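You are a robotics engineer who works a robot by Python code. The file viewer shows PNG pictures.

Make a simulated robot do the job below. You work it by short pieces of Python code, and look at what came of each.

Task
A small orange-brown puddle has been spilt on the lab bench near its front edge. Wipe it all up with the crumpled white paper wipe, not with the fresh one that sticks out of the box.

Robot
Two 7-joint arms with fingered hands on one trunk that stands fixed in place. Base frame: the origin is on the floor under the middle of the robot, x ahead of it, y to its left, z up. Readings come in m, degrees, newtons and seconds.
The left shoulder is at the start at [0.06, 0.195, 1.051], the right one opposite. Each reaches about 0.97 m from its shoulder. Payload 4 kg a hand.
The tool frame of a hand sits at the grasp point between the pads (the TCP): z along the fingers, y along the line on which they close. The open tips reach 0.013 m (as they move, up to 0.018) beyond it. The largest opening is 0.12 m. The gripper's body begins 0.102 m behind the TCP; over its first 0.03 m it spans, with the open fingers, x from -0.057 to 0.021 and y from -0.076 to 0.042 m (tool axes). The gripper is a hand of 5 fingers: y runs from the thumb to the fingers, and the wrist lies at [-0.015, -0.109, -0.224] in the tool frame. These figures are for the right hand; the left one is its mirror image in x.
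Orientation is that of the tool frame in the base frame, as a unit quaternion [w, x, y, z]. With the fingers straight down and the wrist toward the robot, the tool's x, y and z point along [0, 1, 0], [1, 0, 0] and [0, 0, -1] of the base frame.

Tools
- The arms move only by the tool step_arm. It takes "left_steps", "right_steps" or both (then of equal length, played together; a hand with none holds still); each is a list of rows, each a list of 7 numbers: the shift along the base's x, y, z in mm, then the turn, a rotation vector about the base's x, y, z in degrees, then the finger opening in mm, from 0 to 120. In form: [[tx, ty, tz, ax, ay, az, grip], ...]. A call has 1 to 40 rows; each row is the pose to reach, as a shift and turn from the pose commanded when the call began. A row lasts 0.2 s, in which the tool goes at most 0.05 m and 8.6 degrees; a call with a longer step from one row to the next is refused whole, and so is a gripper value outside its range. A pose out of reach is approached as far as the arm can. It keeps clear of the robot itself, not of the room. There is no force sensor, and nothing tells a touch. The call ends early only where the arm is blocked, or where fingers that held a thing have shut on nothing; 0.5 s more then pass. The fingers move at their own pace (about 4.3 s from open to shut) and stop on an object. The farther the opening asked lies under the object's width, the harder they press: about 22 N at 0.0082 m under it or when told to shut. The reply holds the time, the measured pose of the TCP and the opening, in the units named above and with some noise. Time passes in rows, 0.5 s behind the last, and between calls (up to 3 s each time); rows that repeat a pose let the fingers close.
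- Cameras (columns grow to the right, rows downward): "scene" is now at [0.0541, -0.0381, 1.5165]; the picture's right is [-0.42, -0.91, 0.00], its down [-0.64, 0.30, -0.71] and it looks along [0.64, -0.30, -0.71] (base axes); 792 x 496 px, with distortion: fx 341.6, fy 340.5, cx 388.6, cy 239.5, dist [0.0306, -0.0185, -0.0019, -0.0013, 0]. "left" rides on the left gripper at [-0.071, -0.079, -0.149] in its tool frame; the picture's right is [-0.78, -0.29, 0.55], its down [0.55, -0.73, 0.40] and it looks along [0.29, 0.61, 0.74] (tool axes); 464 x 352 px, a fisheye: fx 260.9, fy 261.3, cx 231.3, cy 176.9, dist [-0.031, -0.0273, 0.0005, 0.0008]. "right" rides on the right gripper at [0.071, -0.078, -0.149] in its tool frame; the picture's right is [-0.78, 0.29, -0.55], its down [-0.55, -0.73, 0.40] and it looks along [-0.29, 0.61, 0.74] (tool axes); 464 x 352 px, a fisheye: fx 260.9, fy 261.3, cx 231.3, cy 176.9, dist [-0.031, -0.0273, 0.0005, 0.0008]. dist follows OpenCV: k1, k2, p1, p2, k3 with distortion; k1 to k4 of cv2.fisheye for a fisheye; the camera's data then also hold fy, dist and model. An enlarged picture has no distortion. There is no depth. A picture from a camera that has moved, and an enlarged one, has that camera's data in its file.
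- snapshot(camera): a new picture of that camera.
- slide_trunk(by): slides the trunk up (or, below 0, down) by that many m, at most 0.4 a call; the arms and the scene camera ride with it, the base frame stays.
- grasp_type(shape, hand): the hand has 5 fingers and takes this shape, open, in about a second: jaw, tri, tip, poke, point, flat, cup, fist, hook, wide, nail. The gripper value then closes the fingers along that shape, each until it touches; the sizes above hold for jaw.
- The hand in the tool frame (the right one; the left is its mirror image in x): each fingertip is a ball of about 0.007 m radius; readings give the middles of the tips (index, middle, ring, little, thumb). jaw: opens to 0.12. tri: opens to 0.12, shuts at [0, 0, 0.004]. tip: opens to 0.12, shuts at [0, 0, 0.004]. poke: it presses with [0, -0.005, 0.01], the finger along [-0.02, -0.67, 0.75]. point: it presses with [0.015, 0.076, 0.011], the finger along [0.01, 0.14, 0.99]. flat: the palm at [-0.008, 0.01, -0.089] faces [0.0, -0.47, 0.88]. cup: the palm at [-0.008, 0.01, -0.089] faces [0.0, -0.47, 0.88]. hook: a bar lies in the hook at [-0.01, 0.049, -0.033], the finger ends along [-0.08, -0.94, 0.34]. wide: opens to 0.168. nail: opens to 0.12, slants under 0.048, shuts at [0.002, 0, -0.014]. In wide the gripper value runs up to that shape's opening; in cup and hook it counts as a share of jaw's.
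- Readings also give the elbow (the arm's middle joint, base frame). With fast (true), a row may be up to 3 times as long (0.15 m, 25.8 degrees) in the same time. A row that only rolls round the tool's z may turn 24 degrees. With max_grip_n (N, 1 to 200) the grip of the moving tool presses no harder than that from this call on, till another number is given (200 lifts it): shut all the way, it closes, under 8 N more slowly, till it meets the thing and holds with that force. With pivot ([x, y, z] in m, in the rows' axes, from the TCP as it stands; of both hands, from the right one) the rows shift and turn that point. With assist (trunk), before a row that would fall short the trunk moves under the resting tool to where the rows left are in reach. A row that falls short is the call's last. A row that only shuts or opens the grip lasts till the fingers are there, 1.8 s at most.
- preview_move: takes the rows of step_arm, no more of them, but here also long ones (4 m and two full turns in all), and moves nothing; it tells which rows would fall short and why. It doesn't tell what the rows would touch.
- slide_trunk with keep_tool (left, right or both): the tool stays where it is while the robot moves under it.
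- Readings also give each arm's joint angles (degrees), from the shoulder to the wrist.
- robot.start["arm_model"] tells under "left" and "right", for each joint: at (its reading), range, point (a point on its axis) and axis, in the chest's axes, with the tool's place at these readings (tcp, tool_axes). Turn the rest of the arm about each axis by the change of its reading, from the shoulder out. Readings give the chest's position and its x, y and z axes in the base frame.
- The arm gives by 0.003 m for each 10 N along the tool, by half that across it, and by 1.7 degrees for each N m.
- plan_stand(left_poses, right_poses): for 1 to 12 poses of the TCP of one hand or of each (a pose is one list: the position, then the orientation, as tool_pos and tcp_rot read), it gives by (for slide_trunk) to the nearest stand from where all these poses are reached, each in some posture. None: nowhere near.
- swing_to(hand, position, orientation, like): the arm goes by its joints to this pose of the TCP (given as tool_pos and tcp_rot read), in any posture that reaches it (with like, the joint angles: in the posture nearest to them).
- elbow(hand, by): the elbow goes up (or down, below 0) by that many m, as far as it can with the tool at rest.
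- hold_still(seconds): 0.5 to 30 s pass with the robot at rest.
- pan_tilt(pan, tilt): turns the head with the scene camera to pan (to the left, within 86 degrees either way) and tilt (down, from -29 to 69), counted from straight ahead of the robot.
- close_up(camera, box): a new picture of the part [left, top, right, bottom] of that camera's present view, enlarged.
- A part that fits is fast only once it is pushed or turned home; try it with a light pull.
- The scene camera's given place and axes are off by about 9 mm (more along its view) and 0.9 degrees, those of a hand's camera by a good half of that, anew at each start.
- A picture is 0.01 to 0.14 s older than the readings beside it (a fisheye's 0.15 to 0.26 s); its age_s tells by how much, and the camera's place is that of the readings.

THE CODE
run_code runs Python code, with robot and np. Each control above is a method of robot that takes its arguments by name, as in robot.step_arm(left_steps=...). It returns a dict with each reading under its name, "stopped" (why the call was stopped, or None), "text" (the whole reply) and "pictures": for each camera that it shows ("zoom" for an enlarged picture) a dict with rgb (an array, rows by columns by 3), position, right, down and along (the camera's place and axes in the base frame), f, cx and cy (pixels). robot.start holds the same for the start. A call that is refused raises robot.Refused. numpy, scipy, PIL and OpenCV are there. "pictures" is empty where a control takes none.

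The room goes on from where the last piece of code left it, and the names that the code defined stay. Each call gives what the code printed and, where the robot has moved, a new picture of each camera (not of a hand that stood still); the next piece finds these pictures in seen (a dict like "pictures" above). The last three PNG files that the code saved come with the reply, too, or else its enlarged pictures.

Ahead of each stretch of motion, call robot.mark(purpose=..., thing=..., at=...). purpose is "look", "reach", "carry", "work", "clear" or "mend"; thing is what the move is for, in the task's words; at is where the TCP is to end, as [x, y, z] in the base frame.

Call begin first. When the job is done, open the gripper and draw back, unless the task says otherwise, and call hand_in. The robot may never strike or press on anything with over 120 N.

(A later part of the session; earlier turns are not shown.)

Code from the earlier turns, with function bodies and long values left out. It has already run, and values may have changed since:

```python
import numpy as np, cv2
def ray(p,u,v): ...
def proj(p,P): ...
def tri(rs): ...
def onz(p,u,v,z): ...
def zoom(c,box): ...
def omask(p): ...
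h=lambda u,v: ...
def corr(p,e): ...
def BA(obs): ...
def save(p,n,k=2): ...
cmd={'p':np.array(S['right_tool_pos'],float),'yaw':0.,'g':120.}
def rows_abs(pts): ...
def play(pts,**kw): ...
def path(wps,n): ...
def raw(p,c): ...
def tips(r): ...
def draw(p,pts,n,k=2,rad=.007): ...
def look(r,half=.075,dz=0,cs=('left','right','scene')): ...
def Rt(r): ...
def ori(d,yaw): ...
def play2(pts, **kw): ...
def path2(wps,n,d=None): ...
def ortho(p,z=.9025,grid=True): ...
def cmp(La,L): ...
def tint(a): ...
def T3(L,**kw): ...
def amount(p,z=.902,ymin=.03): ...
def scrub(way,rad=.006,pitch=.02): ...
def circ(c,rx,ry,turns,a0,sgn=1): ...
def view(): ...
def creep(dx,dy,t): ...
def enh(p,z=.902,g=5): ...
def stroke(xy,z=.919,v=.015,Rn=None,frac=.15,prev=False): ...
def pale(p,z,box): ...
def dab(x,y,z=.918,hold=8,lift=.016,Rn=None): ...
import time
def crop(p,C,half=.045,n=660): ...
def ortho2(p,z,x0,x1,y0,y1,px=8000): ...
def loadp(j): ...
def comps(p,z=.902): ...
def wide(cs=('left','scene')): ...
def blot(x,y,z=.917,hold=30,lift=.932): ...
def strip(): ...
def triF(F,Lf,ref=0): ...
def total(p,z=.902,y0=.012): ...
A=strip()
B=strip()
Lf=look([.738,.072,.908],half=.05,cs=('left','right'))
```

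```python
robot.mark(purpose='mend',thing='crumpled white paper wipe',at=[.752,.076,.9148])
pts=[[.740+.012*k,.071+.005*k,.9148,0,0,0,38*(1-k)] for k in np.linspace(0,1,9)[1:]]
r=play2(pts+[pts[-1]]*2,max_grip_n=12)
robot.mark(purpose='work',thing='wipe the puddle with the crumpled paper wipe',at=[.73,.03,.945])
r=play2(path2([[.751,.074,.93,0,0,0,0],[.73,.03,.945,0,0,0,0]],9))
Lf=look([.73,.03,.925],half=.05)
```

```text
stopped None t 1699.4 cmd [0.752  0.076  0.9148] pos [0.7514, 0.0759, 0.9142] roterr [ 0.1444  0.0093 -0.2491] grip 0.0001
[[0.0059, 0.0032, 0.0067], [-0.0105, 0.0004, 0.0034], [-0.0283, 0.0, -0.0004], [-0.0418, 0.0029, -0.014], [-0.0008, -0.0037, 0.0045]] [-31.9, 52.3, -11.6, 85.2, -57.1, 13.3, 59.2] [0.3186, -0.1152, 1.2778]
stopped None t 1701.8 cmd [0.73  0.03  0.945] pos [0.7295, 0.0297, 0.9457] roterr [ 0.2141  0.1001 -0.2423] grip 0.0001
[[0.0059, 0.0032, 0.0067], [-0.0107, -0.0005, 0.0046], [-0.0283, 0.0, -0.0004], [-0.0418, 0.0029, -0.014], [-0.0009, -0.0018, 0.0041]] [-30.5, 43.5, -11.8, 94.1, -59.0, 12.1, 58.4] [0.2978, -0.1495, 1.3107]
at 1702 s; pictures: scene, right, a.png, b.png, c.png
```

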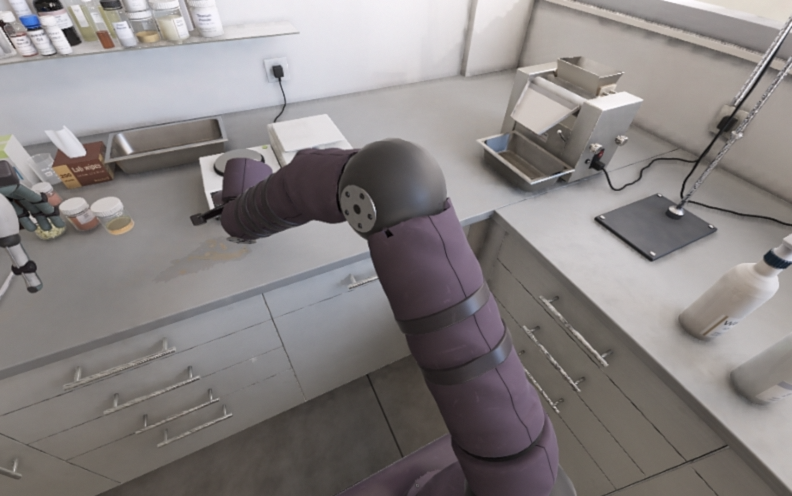

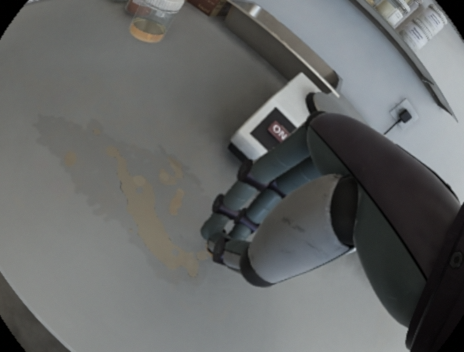

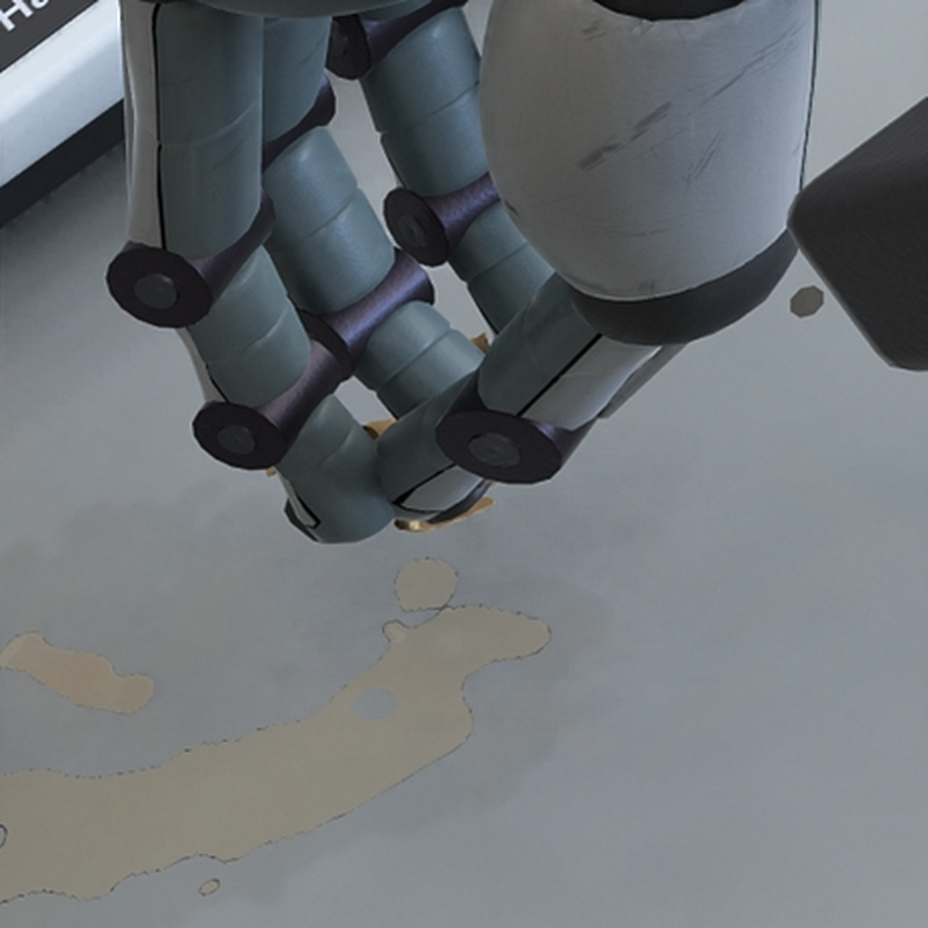

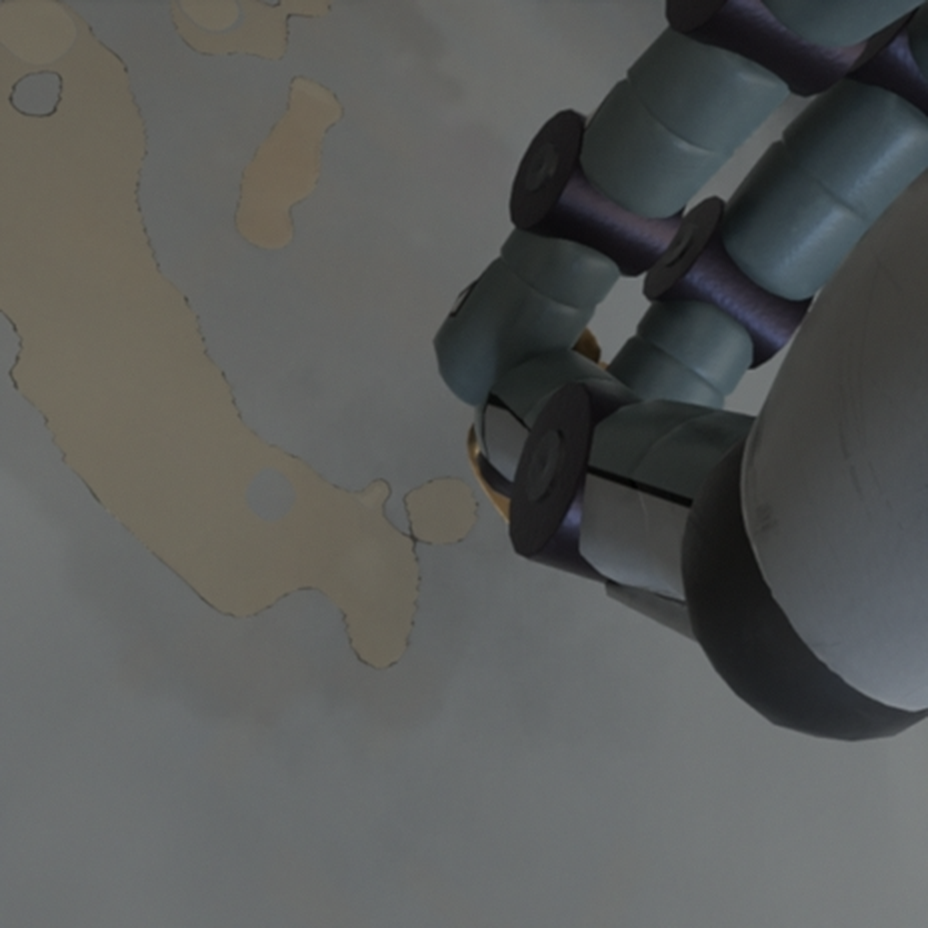

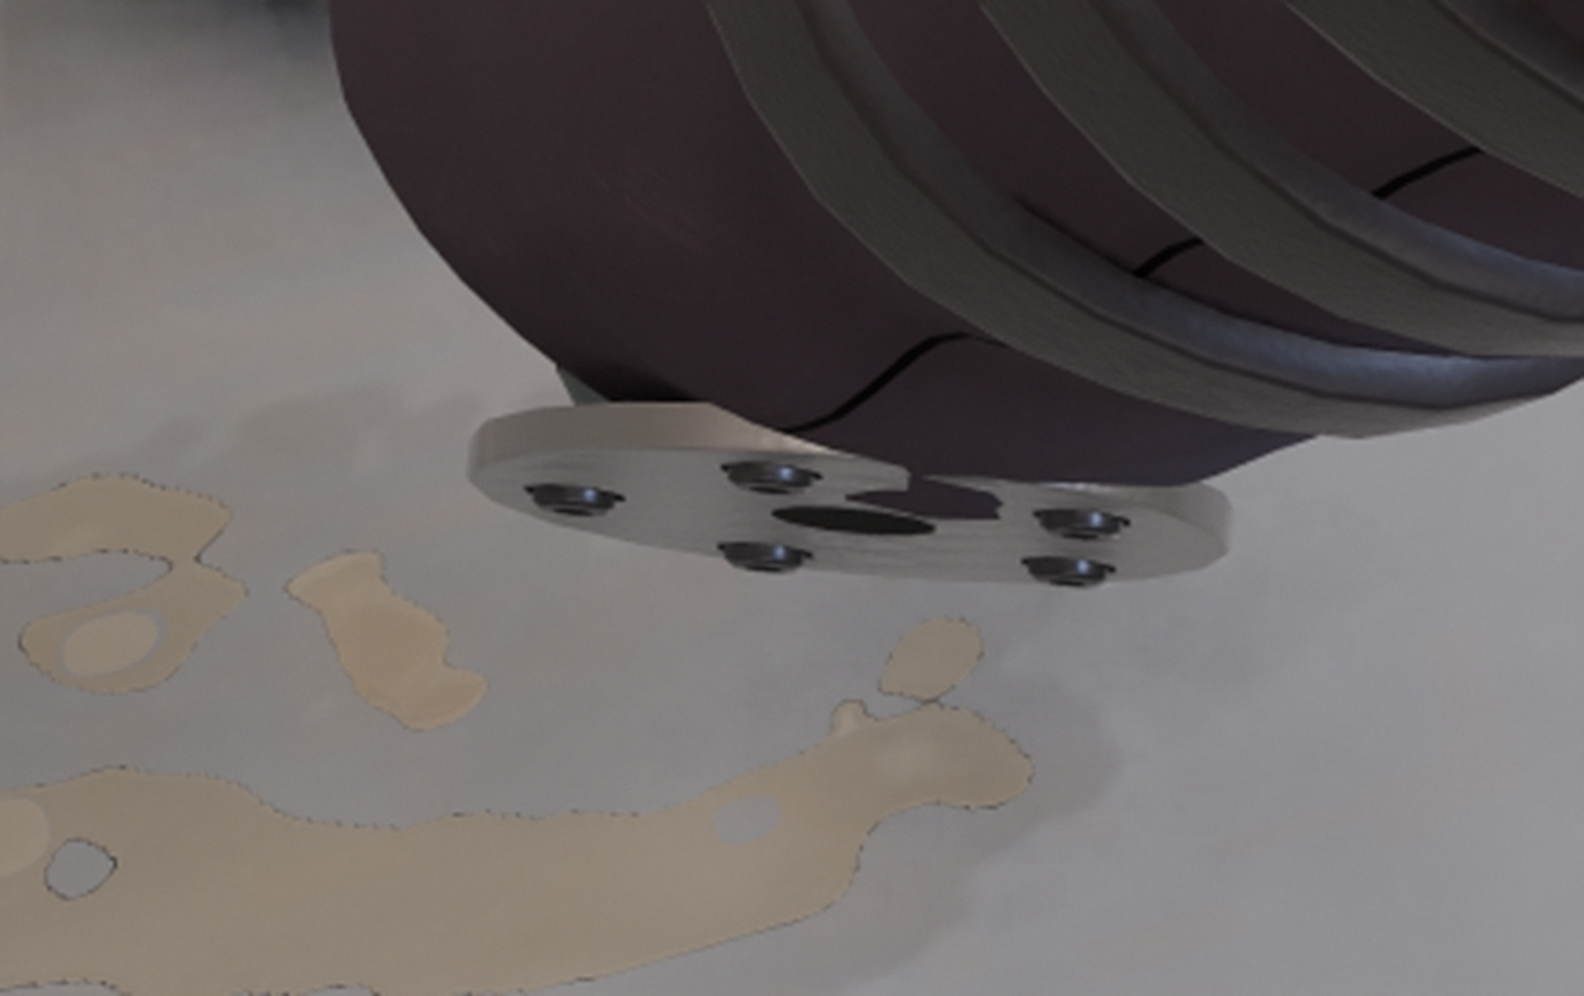

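```python
def away():
    p=cmd['p'];robot.mark(purpose='work',thing='wipe the puddle with the crumpled paper wipe',at=[.74,-.02,.945])
    return play2(path2([[p[0],p[1]-.004,.93,0,0,0,cmd['g']],[.74,-.02,.945,0,0,0,cmd['g']]],9))
robot.mark(purpose='work',thing='wipe the puddle with the crumpled paper wipe',at=[.698,.03,.918])
r=play2(path2([[.705,.028,.934,0,0,0,0],[.698,.03,.918,0,0,0,0]],8))
w=[(0.698,0.19),(0.705,0.19),(0.705,0.025),(0.712,0.025),(0.712,0.19),(0.719,0.19),(0.719,0.03),(0.726,0.03),(0.726,0.18),(0.733,0.18),(0.733,0.04)]
r=stroke(w,z=.918,v=.035)
r=away();W4=wide(('left','right'));print(total(W4['left']))
```

```text
stopped None t 1703.9 cmd [0.698 0.03  0.918] pos [0.697, 0.029, 0.9192] roterr [ 0.2071  0.1016 -0.1725] grip 0.0001
[[0.0059, 0.0032, 0.0067], [-0.0107, -0.0005, 0.0046], [-0.0283, 0.0, -0.0004], [-0.0418, 0.0029, -0.014], [-0.0009, -0.0018, 0.0041]] [-45.1, 46.0, -30.8, 102.7, -57.5, -0.4, 65.9] [0.2678, -0.0994, 1.3203]
stopped None t 1711.3 cmd [0.705 0.115 0.918] pos [0.7037, 0.1149, 0.9179] roterr [ 0.0384  0.0753 -0.0205] grip 0.0001
[[0.0059, 0.0032, 0.0067], [-0.0107, -0.0005, 0.0046], [-0.0283, 0.0, -0.0004], [-0.0418, 0.0029, -0.014], [-0.0011, -0.0017, 0.0028]] [-45.4, 52.0, -23.0, 92.6, -55.6, 8.6, 68.0] [0.279, -0.0703, 1.2998]
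stopped None t 1718.8 cmd [0.712  0.1735 0.918 ] pos [0.7111, 0.1727, 0.9173] roterr [ 0.0468  0.0805 -0.1809] grip 0.0001
[[0.0074, 0.0029, 0.0071], [-0.0109, -0.0013, 0.003], [-0.0283, 0.0, -0.0004], [-0.0418, 0.0029, -0.014], [-0.0007, -0.001, 0.0034]] [-43.6, 56.9, -15.6, 83.3, -55.9, 16.3, 68.4] [0.2939, -0.0526, 1.2746]
stopped None t 1726.3 cmd [0.726 0.085 0.918] pos [0.7241, 0.0844, 0.9205] roterr [ 0.1164  0.1712 -0.1741] grip 0.0001
[[0.0074, 0.0029, 0.0071], [-0.0109, -0.0013, 0.003], [-0.0283, 0.0, -0.0004], [-0.0418, 0.0029, -0.014], [-0.0007, -0.001, 0.0034]] [-38.0, 50.2, -17.7, 91.4, -59.8, 9.9, 66.2] [0.3002, -0.1029, 1.2965]
stopped None t 1733.7 cmd [0.733 0.04  0.918] pos [0.7316, 0.0407, 0.9182] roterr [ 0.2268 -0.0656 -0.087 ] grip 0.0001
[[0.0074, 0.0029, 0.0071], [-0.0109, -0.0013, 0.003], [-0.0283, 0.0, -0.0004], [-0.0418, 0.0029, -0.014], [-0.0012, 0.0001, 0.0024]] [-35.1, 47.8, -18.4, 93.5, -57.0, 7.4, 60.4] [0.3009, -0.1235, 1.3018]
stopped None t 1735.9 cmd [ 0.74  -0.02   0.945] pos [0.7387, -0.0213, 0.9455] roterr [ 0.2268 -0.0656 -0.087 ] grip 0.0001
[[0.0072, 0.0058, 0.0058], [-0.0104, 0.0007, 0.0027], [-0.0278, 0.0044, -0.0003], [-0.0426, 0.0067, -0.0152], [-0.0006, -0.0019, 0.0022]] [-22.9, 40.7, -7.3, 94.8, -58.0, 12.0, 51.6] [0.298, -0.1897, 1.3095]
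3665
at 1736 s; pictures: scene, right, a.png, b.png, c.png
```

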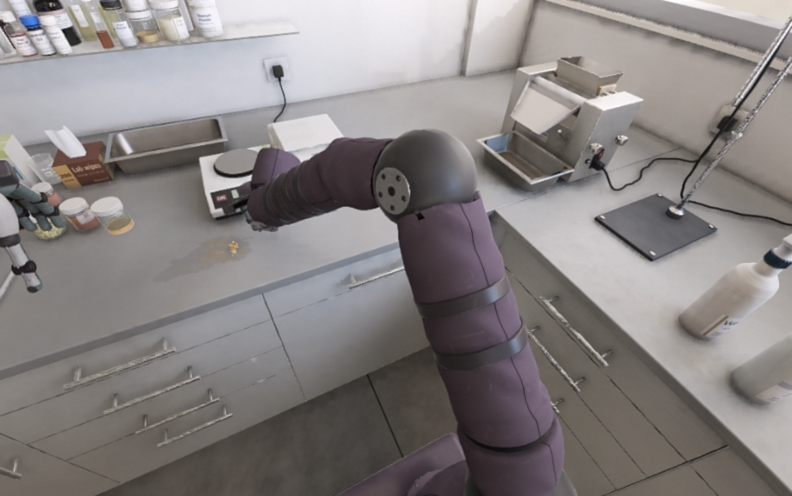

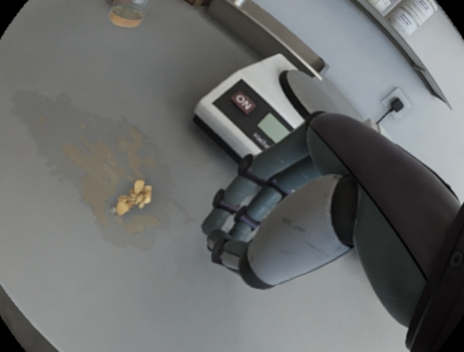

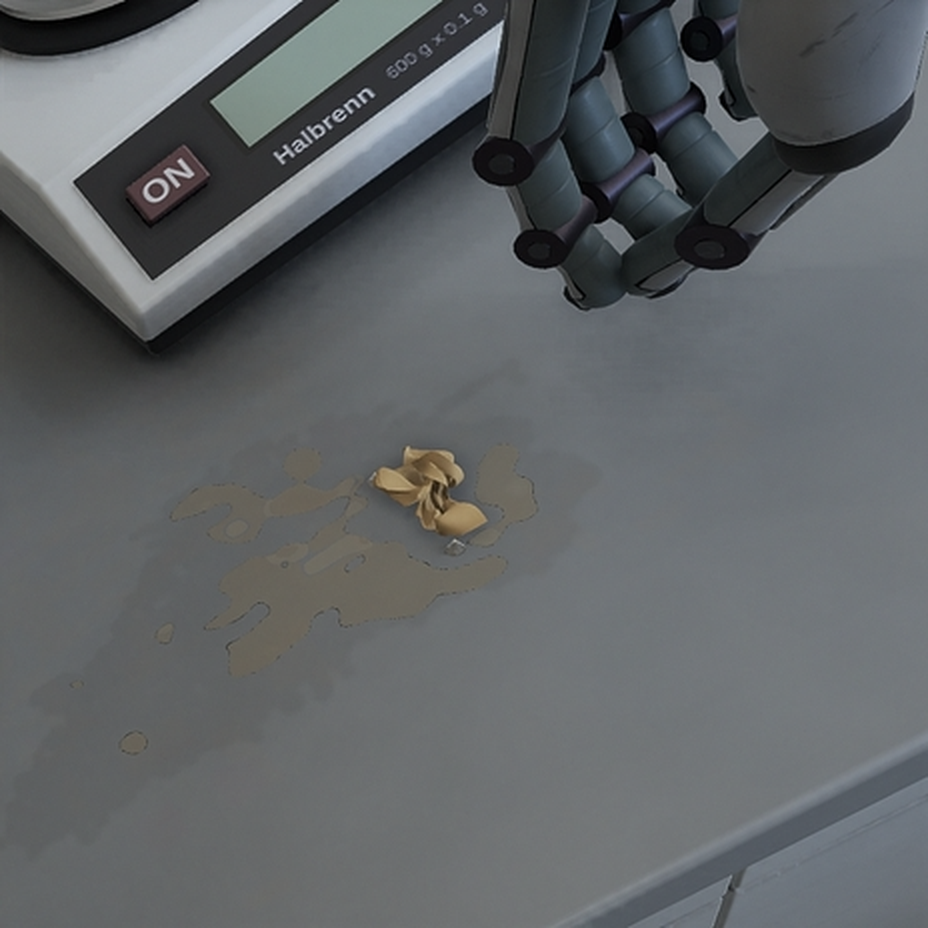

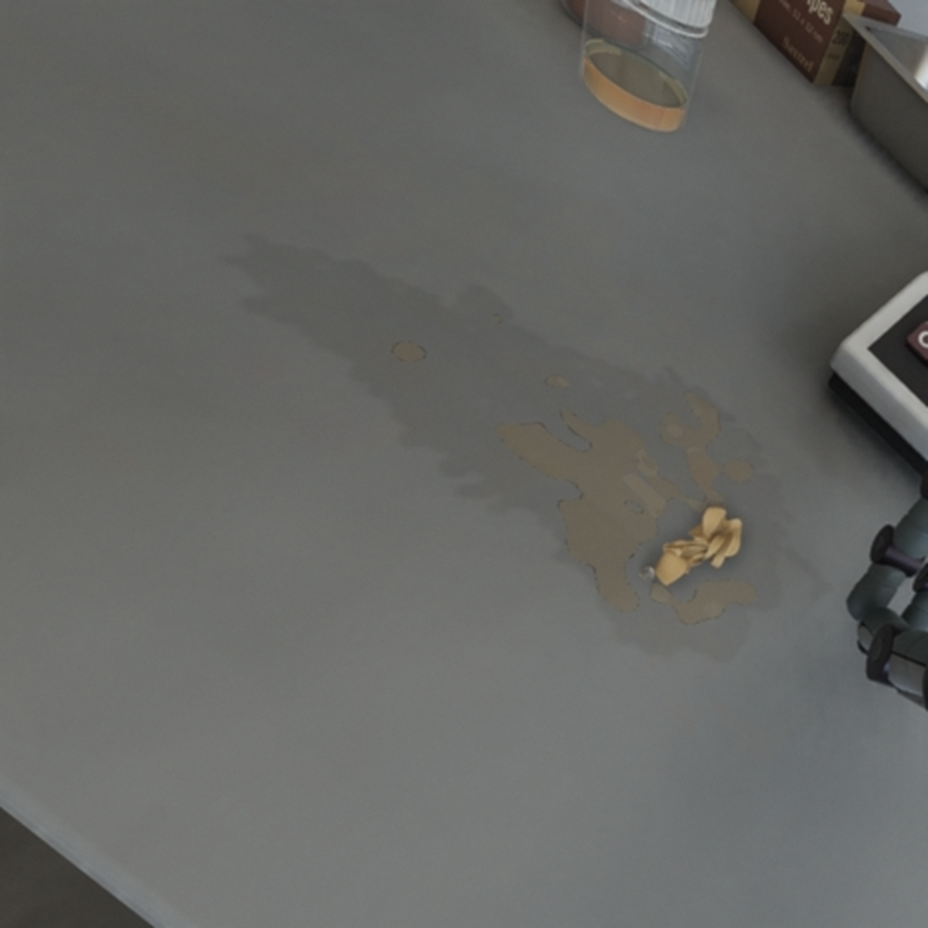

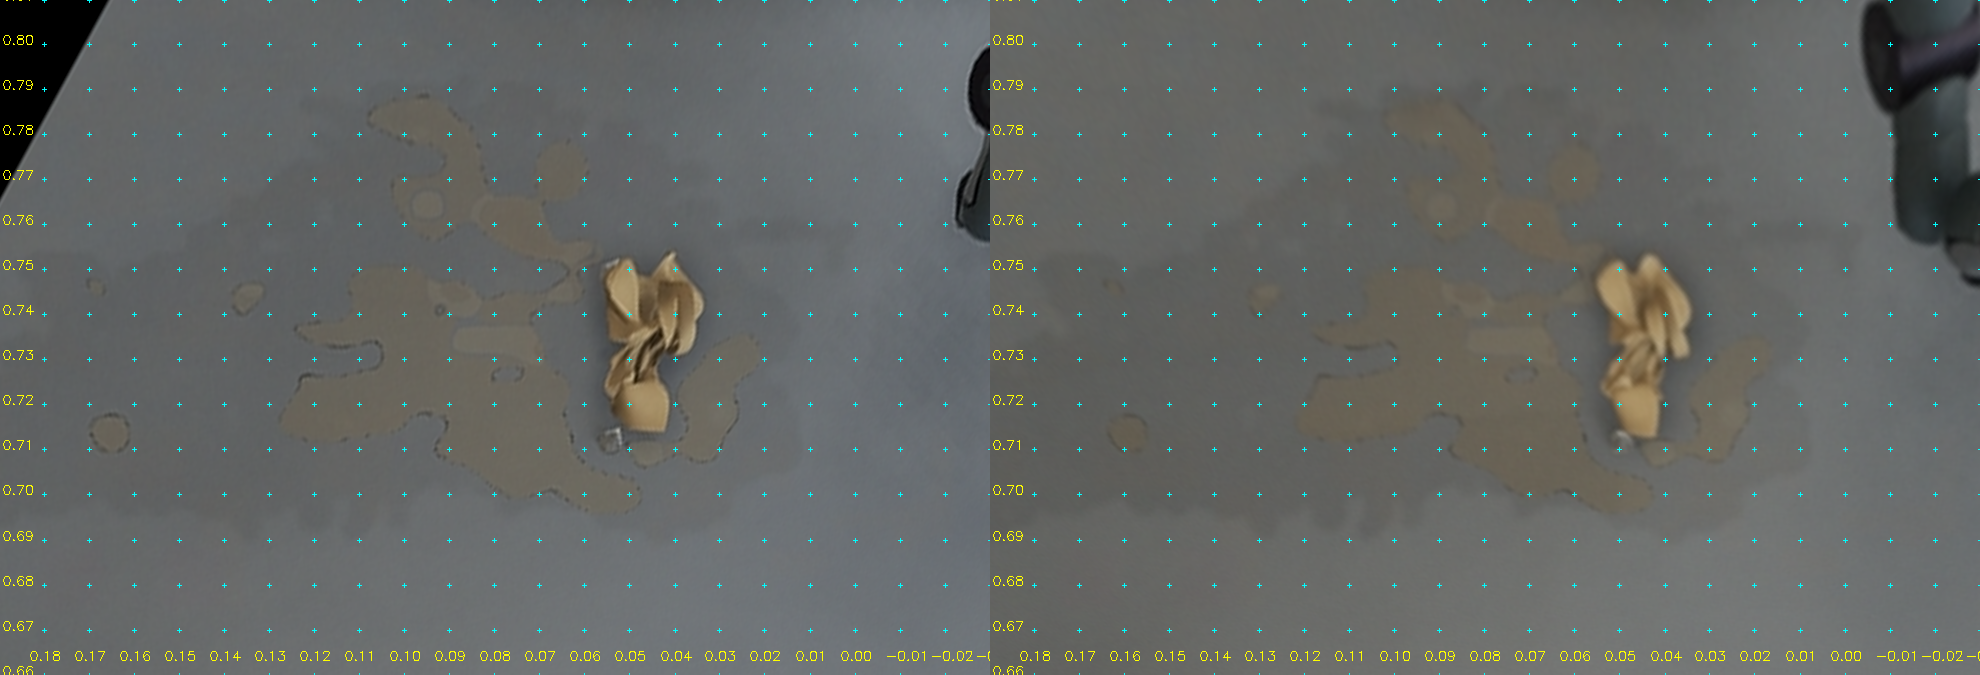

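```python
Rn=ori((-.03,-.02,1),15);rv=(Rn*cmd['R'].inv()).as_rotvec(degrees=True)
robot.mark(purpose='mend',thing='crumpled white paper wipe',at=[.735,.049,.914])
pts=path2([[.736,.035,.942,*(rv*.9),36],[.735,.049,.93,*rv,42],[.735,.049,.914,*rv,42]],14)
r=play2(pts)
Lf=look([.735,.047,.908],half=.05,cs=('left','right'))
```

```text
stopped None t 1738.9 cmd [0.735 0.049 0.914] pos [0.7343, 0.0484, 0.9146] roterr [ 0.1204 -0.2083 -0.0492] grip 0.0407
[[0.006, 0.028, 0.0054], [-0.0114, 0.0275, 0.0049], [-0.0283, 0.0278, -0.0003], [-0.042, 0.0313, -0.0153], [0.0003, -0.0295, 0.004]] [-25.5, 49.0, -2.7, 86.5, -55.3, 21.4, 51.7] [0.3217, -0.1481, 1.2837]
at 1739 s; pictures: scene, right, a.png, b.png
```

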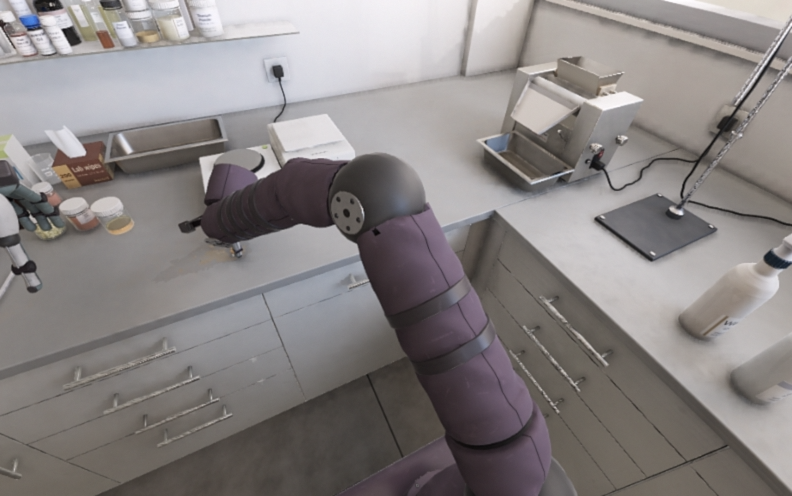

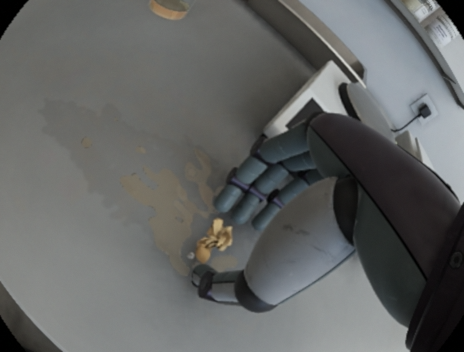

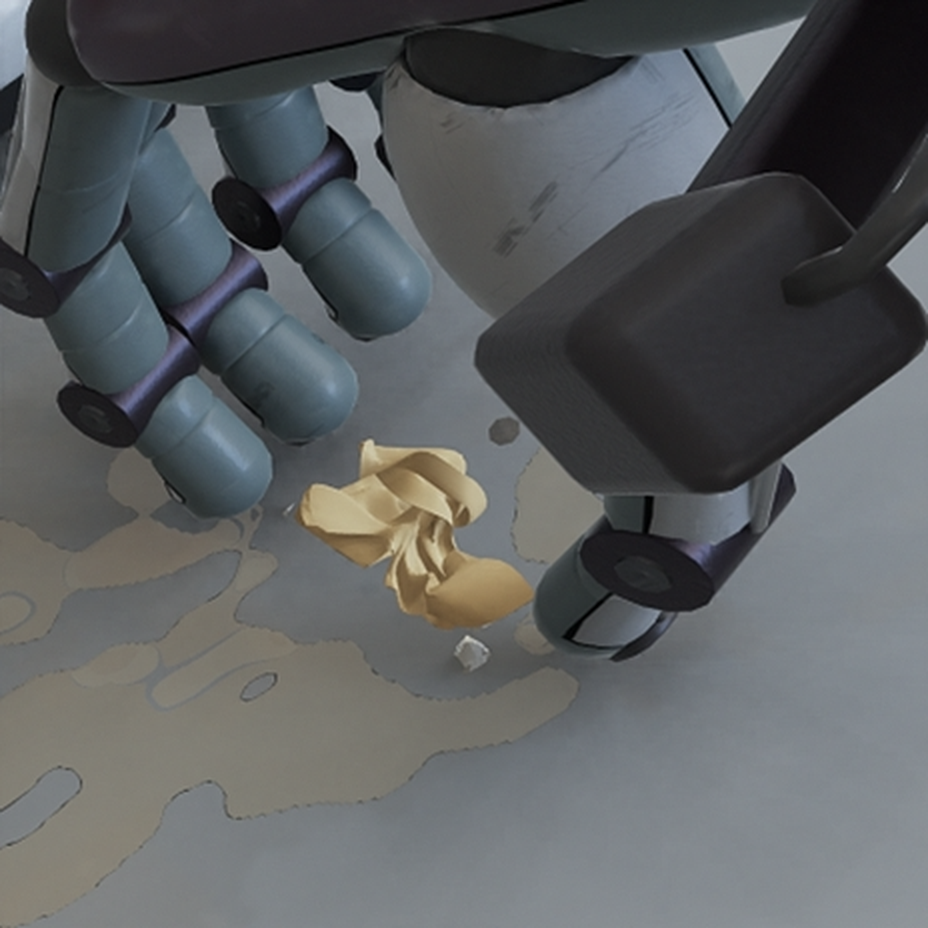

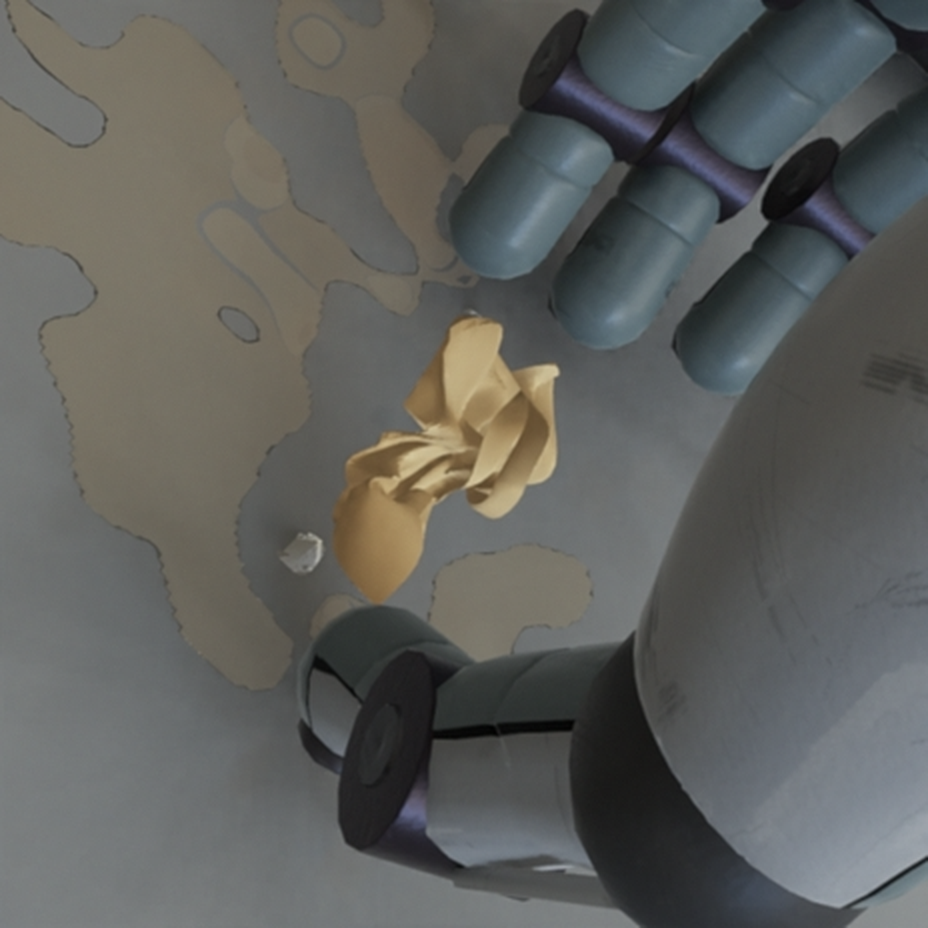

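```python
robot.mark(purpose='mend',thing='crumpled white paper wipe',at=[.735,.048,.9135])
r=play2([[.735,.048,.9135,0,0,0,36],[.735,.048,.9135,0,0,0,0],[.735,.048,.9135,0,0,0,0]],max_grip_n=8)
robot.mark(purpose='carry',thing='crumpled white paper wipe',at=[.736,.0,.945])
r=play2(path2([[.735,.045,.93,0,0,0,0],[.736,.0,.945,0,0,0,0]],9))
W5=wide(('left','right'));print(total(W5['left']))
```

```text
stopped None t 1741.6 cmd [0.735  0.048  0.9135] pos [0.7337, 0.0459, 0.9148] roterr [ 0.1204 -0.2083 -0.0492] grip 0.0001
[[0.0061, 0.0023, 0.0065], [-0.0122, 0.0017, 0.0047], [-0.028, -0.0006, -0.0006], [-0.0424, 0.0023, -0.0151], [-0.0013, -0.0105, 0.0052]] [-25.4, 49.0, -2.8, 86.6, -55.3, 21.2, 51.7] [0.3217, -0.1481, 1.2837]
stopped None t 1743.8 cmd [0.736 0.    0.945] pos [0.7349, -0.0017, 0.9461] roterr [ 0.1204 -0.2083 -0.0492] grip 0.0001
[[0.0061, 0.0023, 0.0065], [-0.0122, 0.0017, 0.0047], [-0.028, -0.0006, -0.0006], [-0.0424, 0.0023, -0.0151], [-0.0013, -0.0105, 0.0052]] [-18.8, 43.4, 3.0, 88.4, -54.1, 24.1, 45.1] [0.3152, -0.1911, 1.2982]
3568
at 1744 s; pictures: scene, right, a.png, b.png, c.png
```

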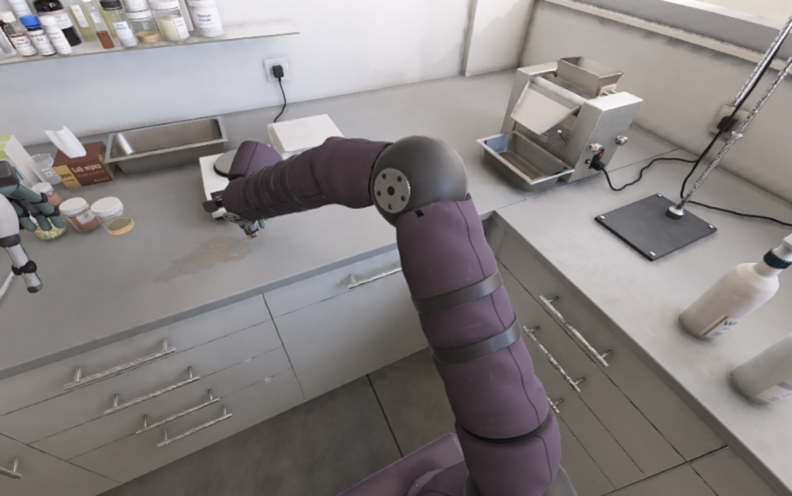

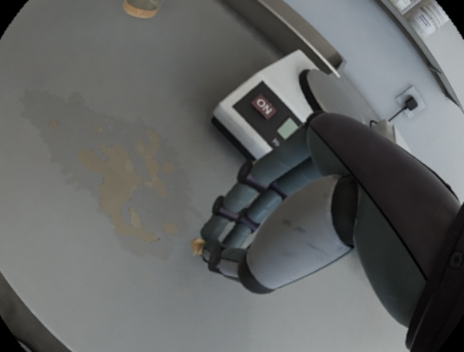

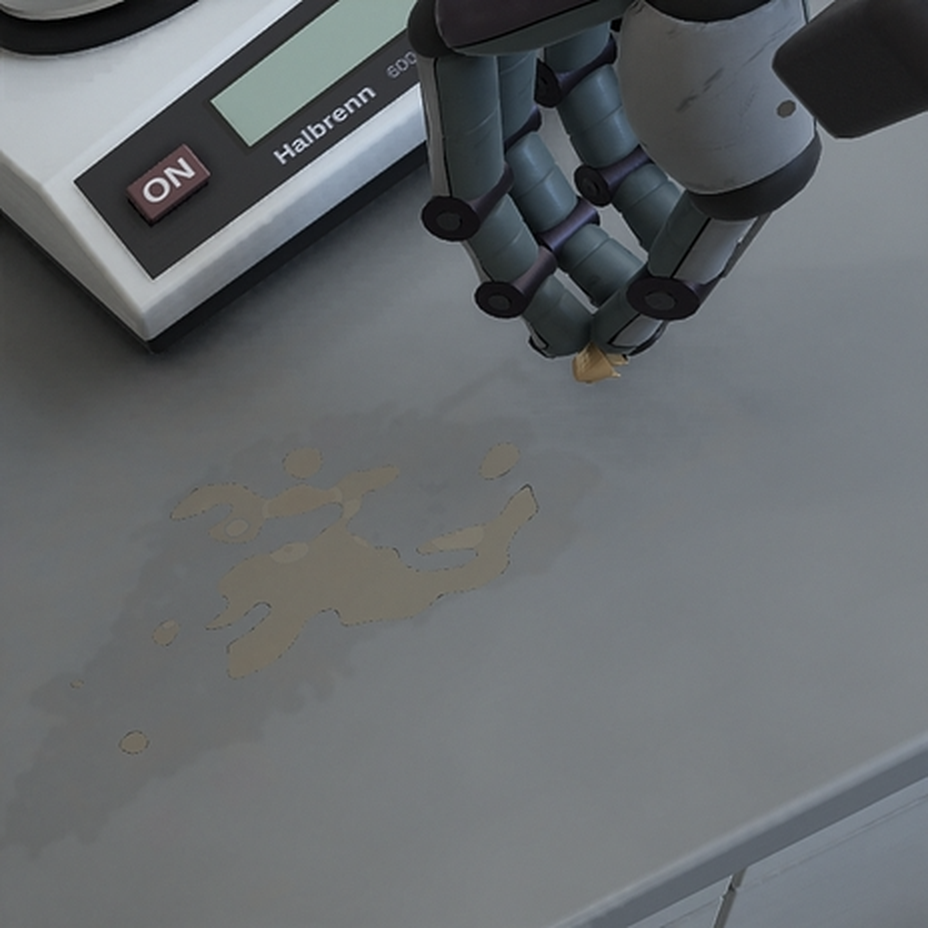

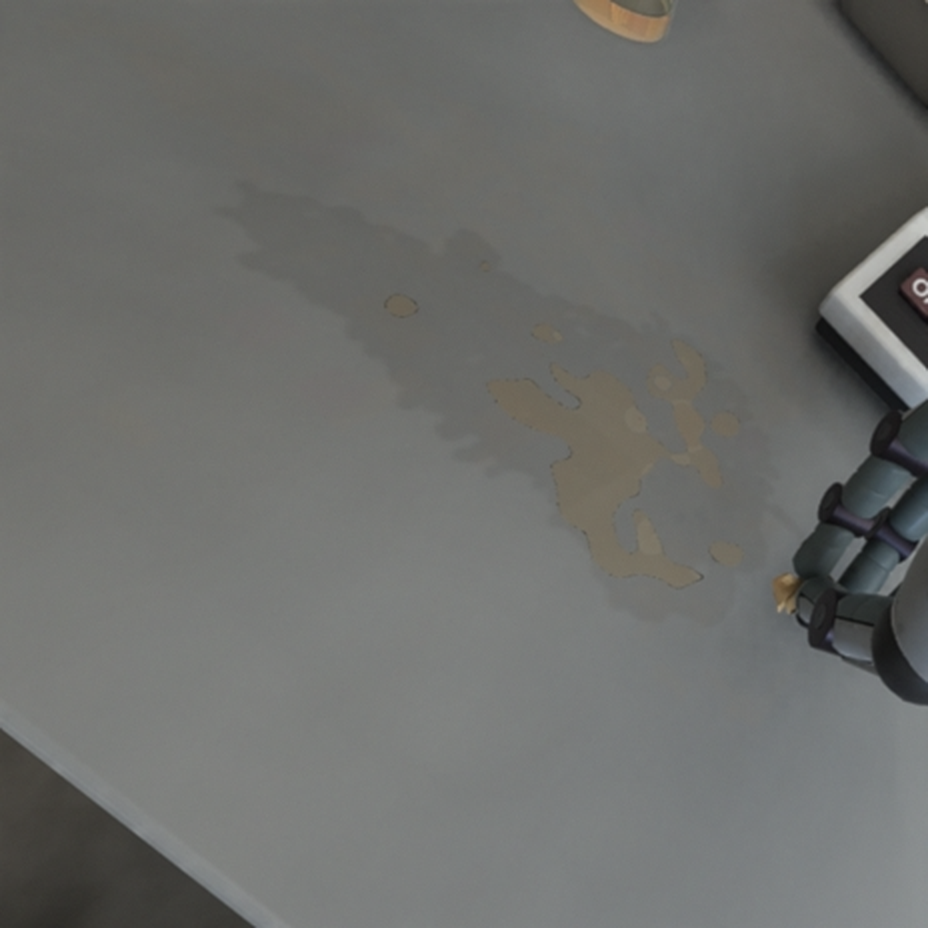

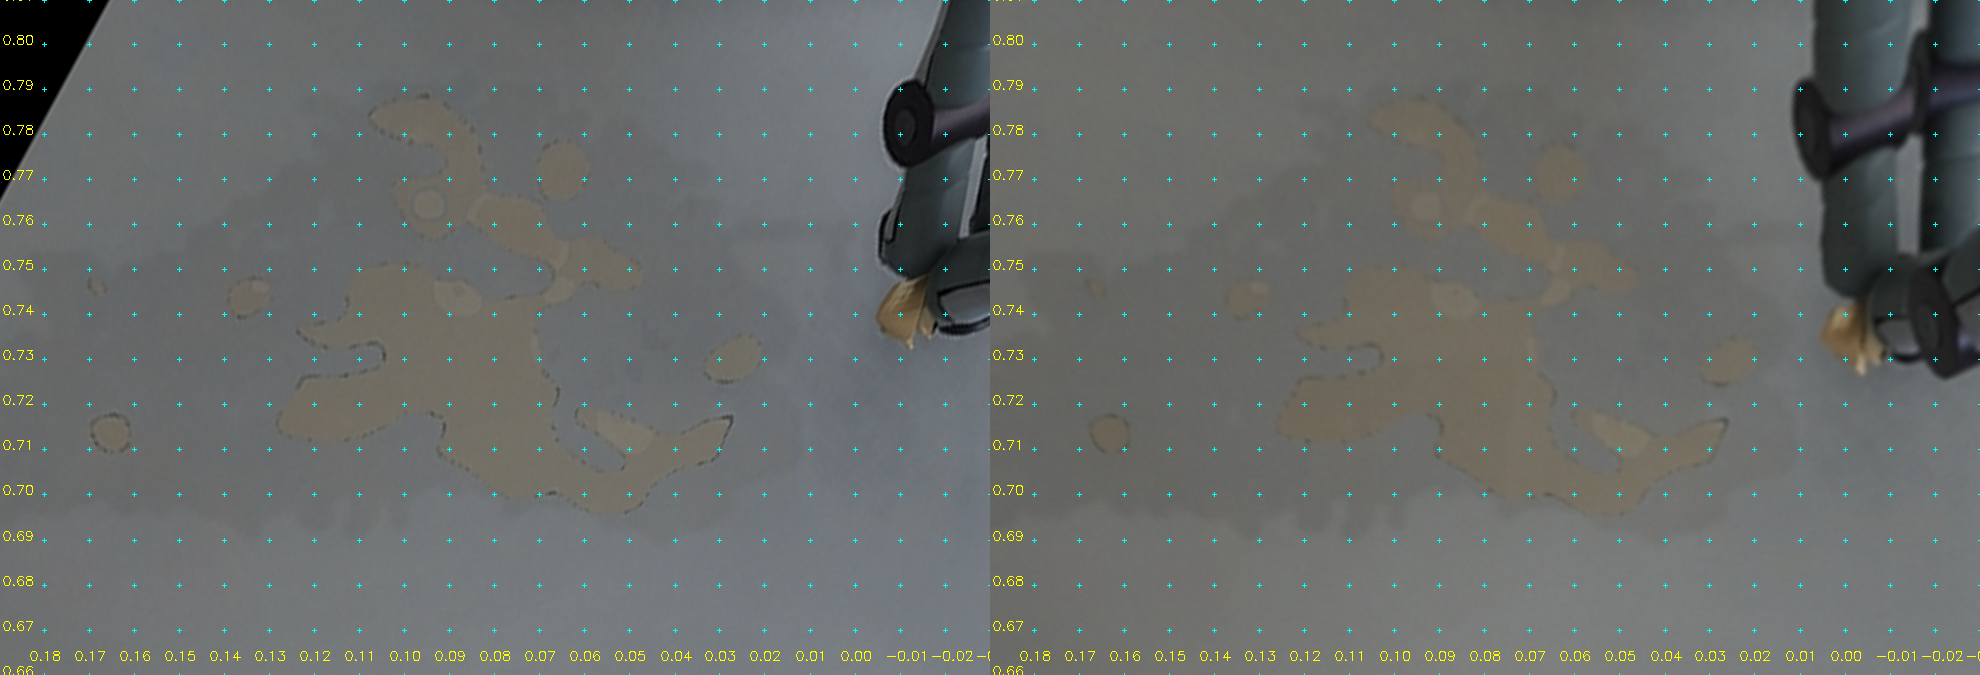

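```python
robot.mark(purpose='carry',thing='crumpled white paper wipe',at=[.745,-.20,.917])
r=play2(path2([[.742,-.15,.945,0,0,0,0],[.745,-.196,.932,0,0,0,0],[.745,-.20,.917,0,0,0,0]],16,d=[0,.15,.205,.235]))
robot.mark(purpose='clear',thing='crumpled white paper wipe',at=[.74,-.20,.96])
r=play2([[.745,-.20,.917,0,0,0,30]]+path2([[.745,-.20,.925,0,0,0,45],[.74,-.20,.96,0,0,0,70]],8)[2:])
Lf=look([.745,-.20,.925],half=.08,cs=('right','scene'))
```

```text
stopped None t 1747.6 cmd [ 0.745 -0.2    0.917] pos [0.7446, -0.2007, 0.9166] roterr [ 0.1204 -0.2083 -0.0492] grip 0.0001
[[0.0061, 0.0023, 0.0065], [-0.0122, 0.0017, 0.0047], [-0.028, -0.0006, -0.0006], [-0.0424, 0.0023, -0.0151], [-0.0013, -0.0105, 0.0052]] [6.8, 38.0, 13.4, 90.0, -44.0, 21.1, 17.3] [0.3075, -0.303, 1.2834]
stopped None t 1750.7 cmd [ 0.74 -0.2   0.96] pos [0.7373, -0.2018, 0.9606] roterr [ 0.1217 -0.2058 -0.2099] grip 0.0687
[[0.0052, 0.0407, 0.0047], [-0.0113, 0.0411, 0.0051], [-0.0271, 0.0427, -0.0001], [-0.0428, 0.0455, -0.0145], [0.0004, -0.0428, 0.0042]] [7.5, 34.4, 16.8, 89.1, -41.3, 26.4, 14.9] [0.2878, -0.3045, 1.3014]
at 1751 s; pictures: scene, right, a.png, b.png
```

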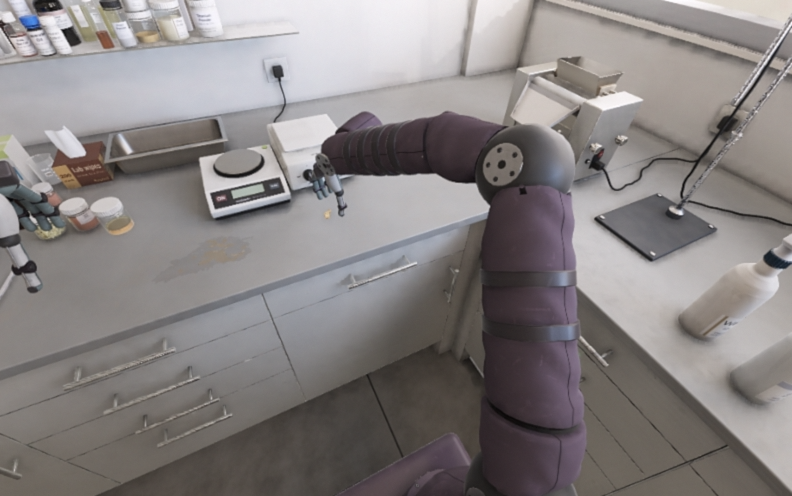

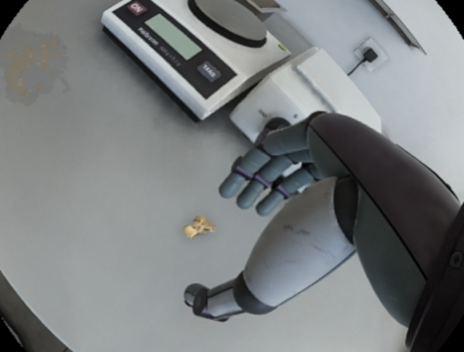

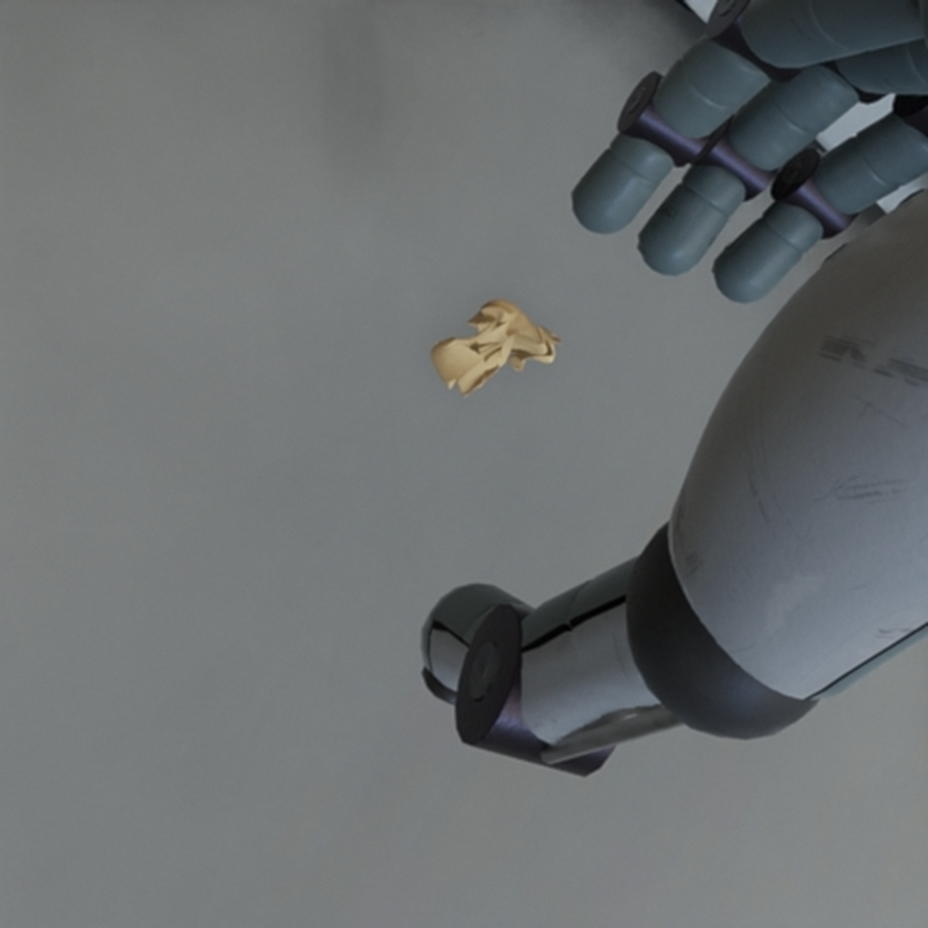

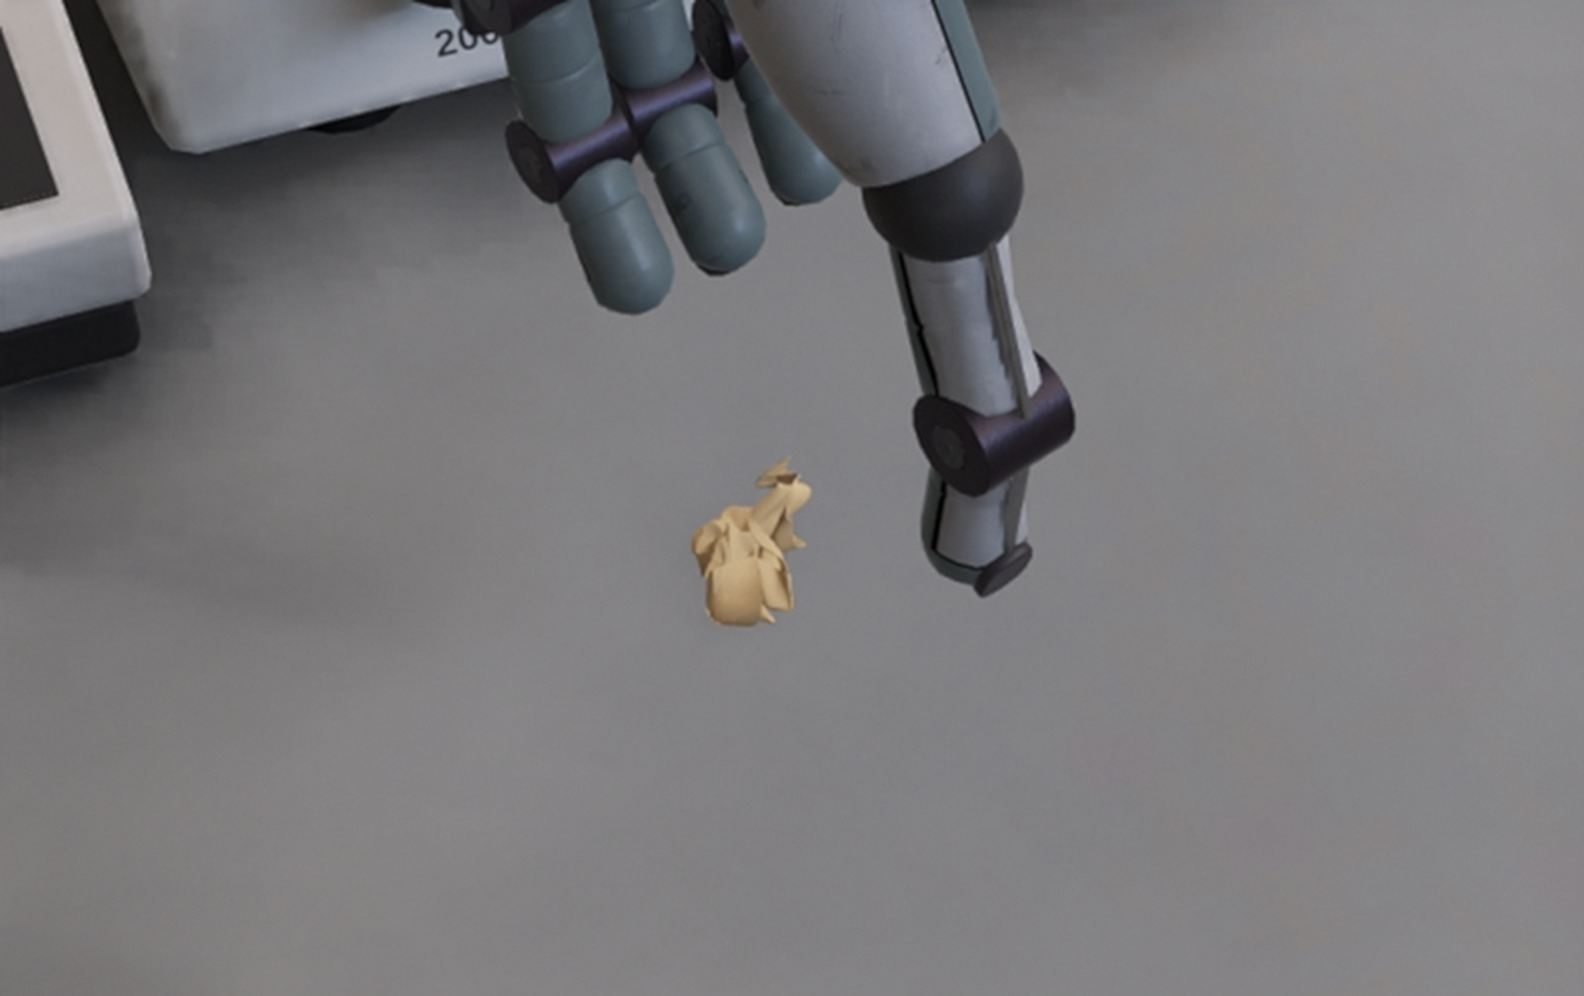

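```python
robot.mark(purpose='clear',thing='crumpled white paper wipe',at=[.62,-.26,1.09])
r=play2(path2([[.71,-.21,1.02,0,0,0,100],[.62,-.26,1.09,0,0,0,120]],12))
W6=wide(('left',));print(total(W6['left']));t0=time.time()
for i in range(6): robot.hold_still(seconds=30)
W7=wide(('left',));print(total(W7['left']),time.time()-t0)
save(np.hstack([ortho2(W['left'],.902,.66,.81,-.01,.21,px=4500) for W in (W6,W7)]),'c',1)
```

```text
stopped None t 1753.5 cmd [ 0.62 -0.26  1.09] pos [0.6176, -0.2603, 1.0892] roterr [ 0.1204 -0.2083 -0.0492] grip 0.1194
[[0.0072, 0.067, 0.0049], [-0.0108, 0.0666, 0.0037], [-0.0278, 0.0668, 0.0011], [-0.0434, 0.0686, -0.0184], [-0.0004, -0.0671, 0.0026]] [18.8, 9.5, 27.0, 100.2, -23.1, 37.3, -0.2] [0.1533, -0.326, 1.3691]
3671
3671 287.20901012420654
at 1934 s; pictures: scene, right, a.png, c.png
```

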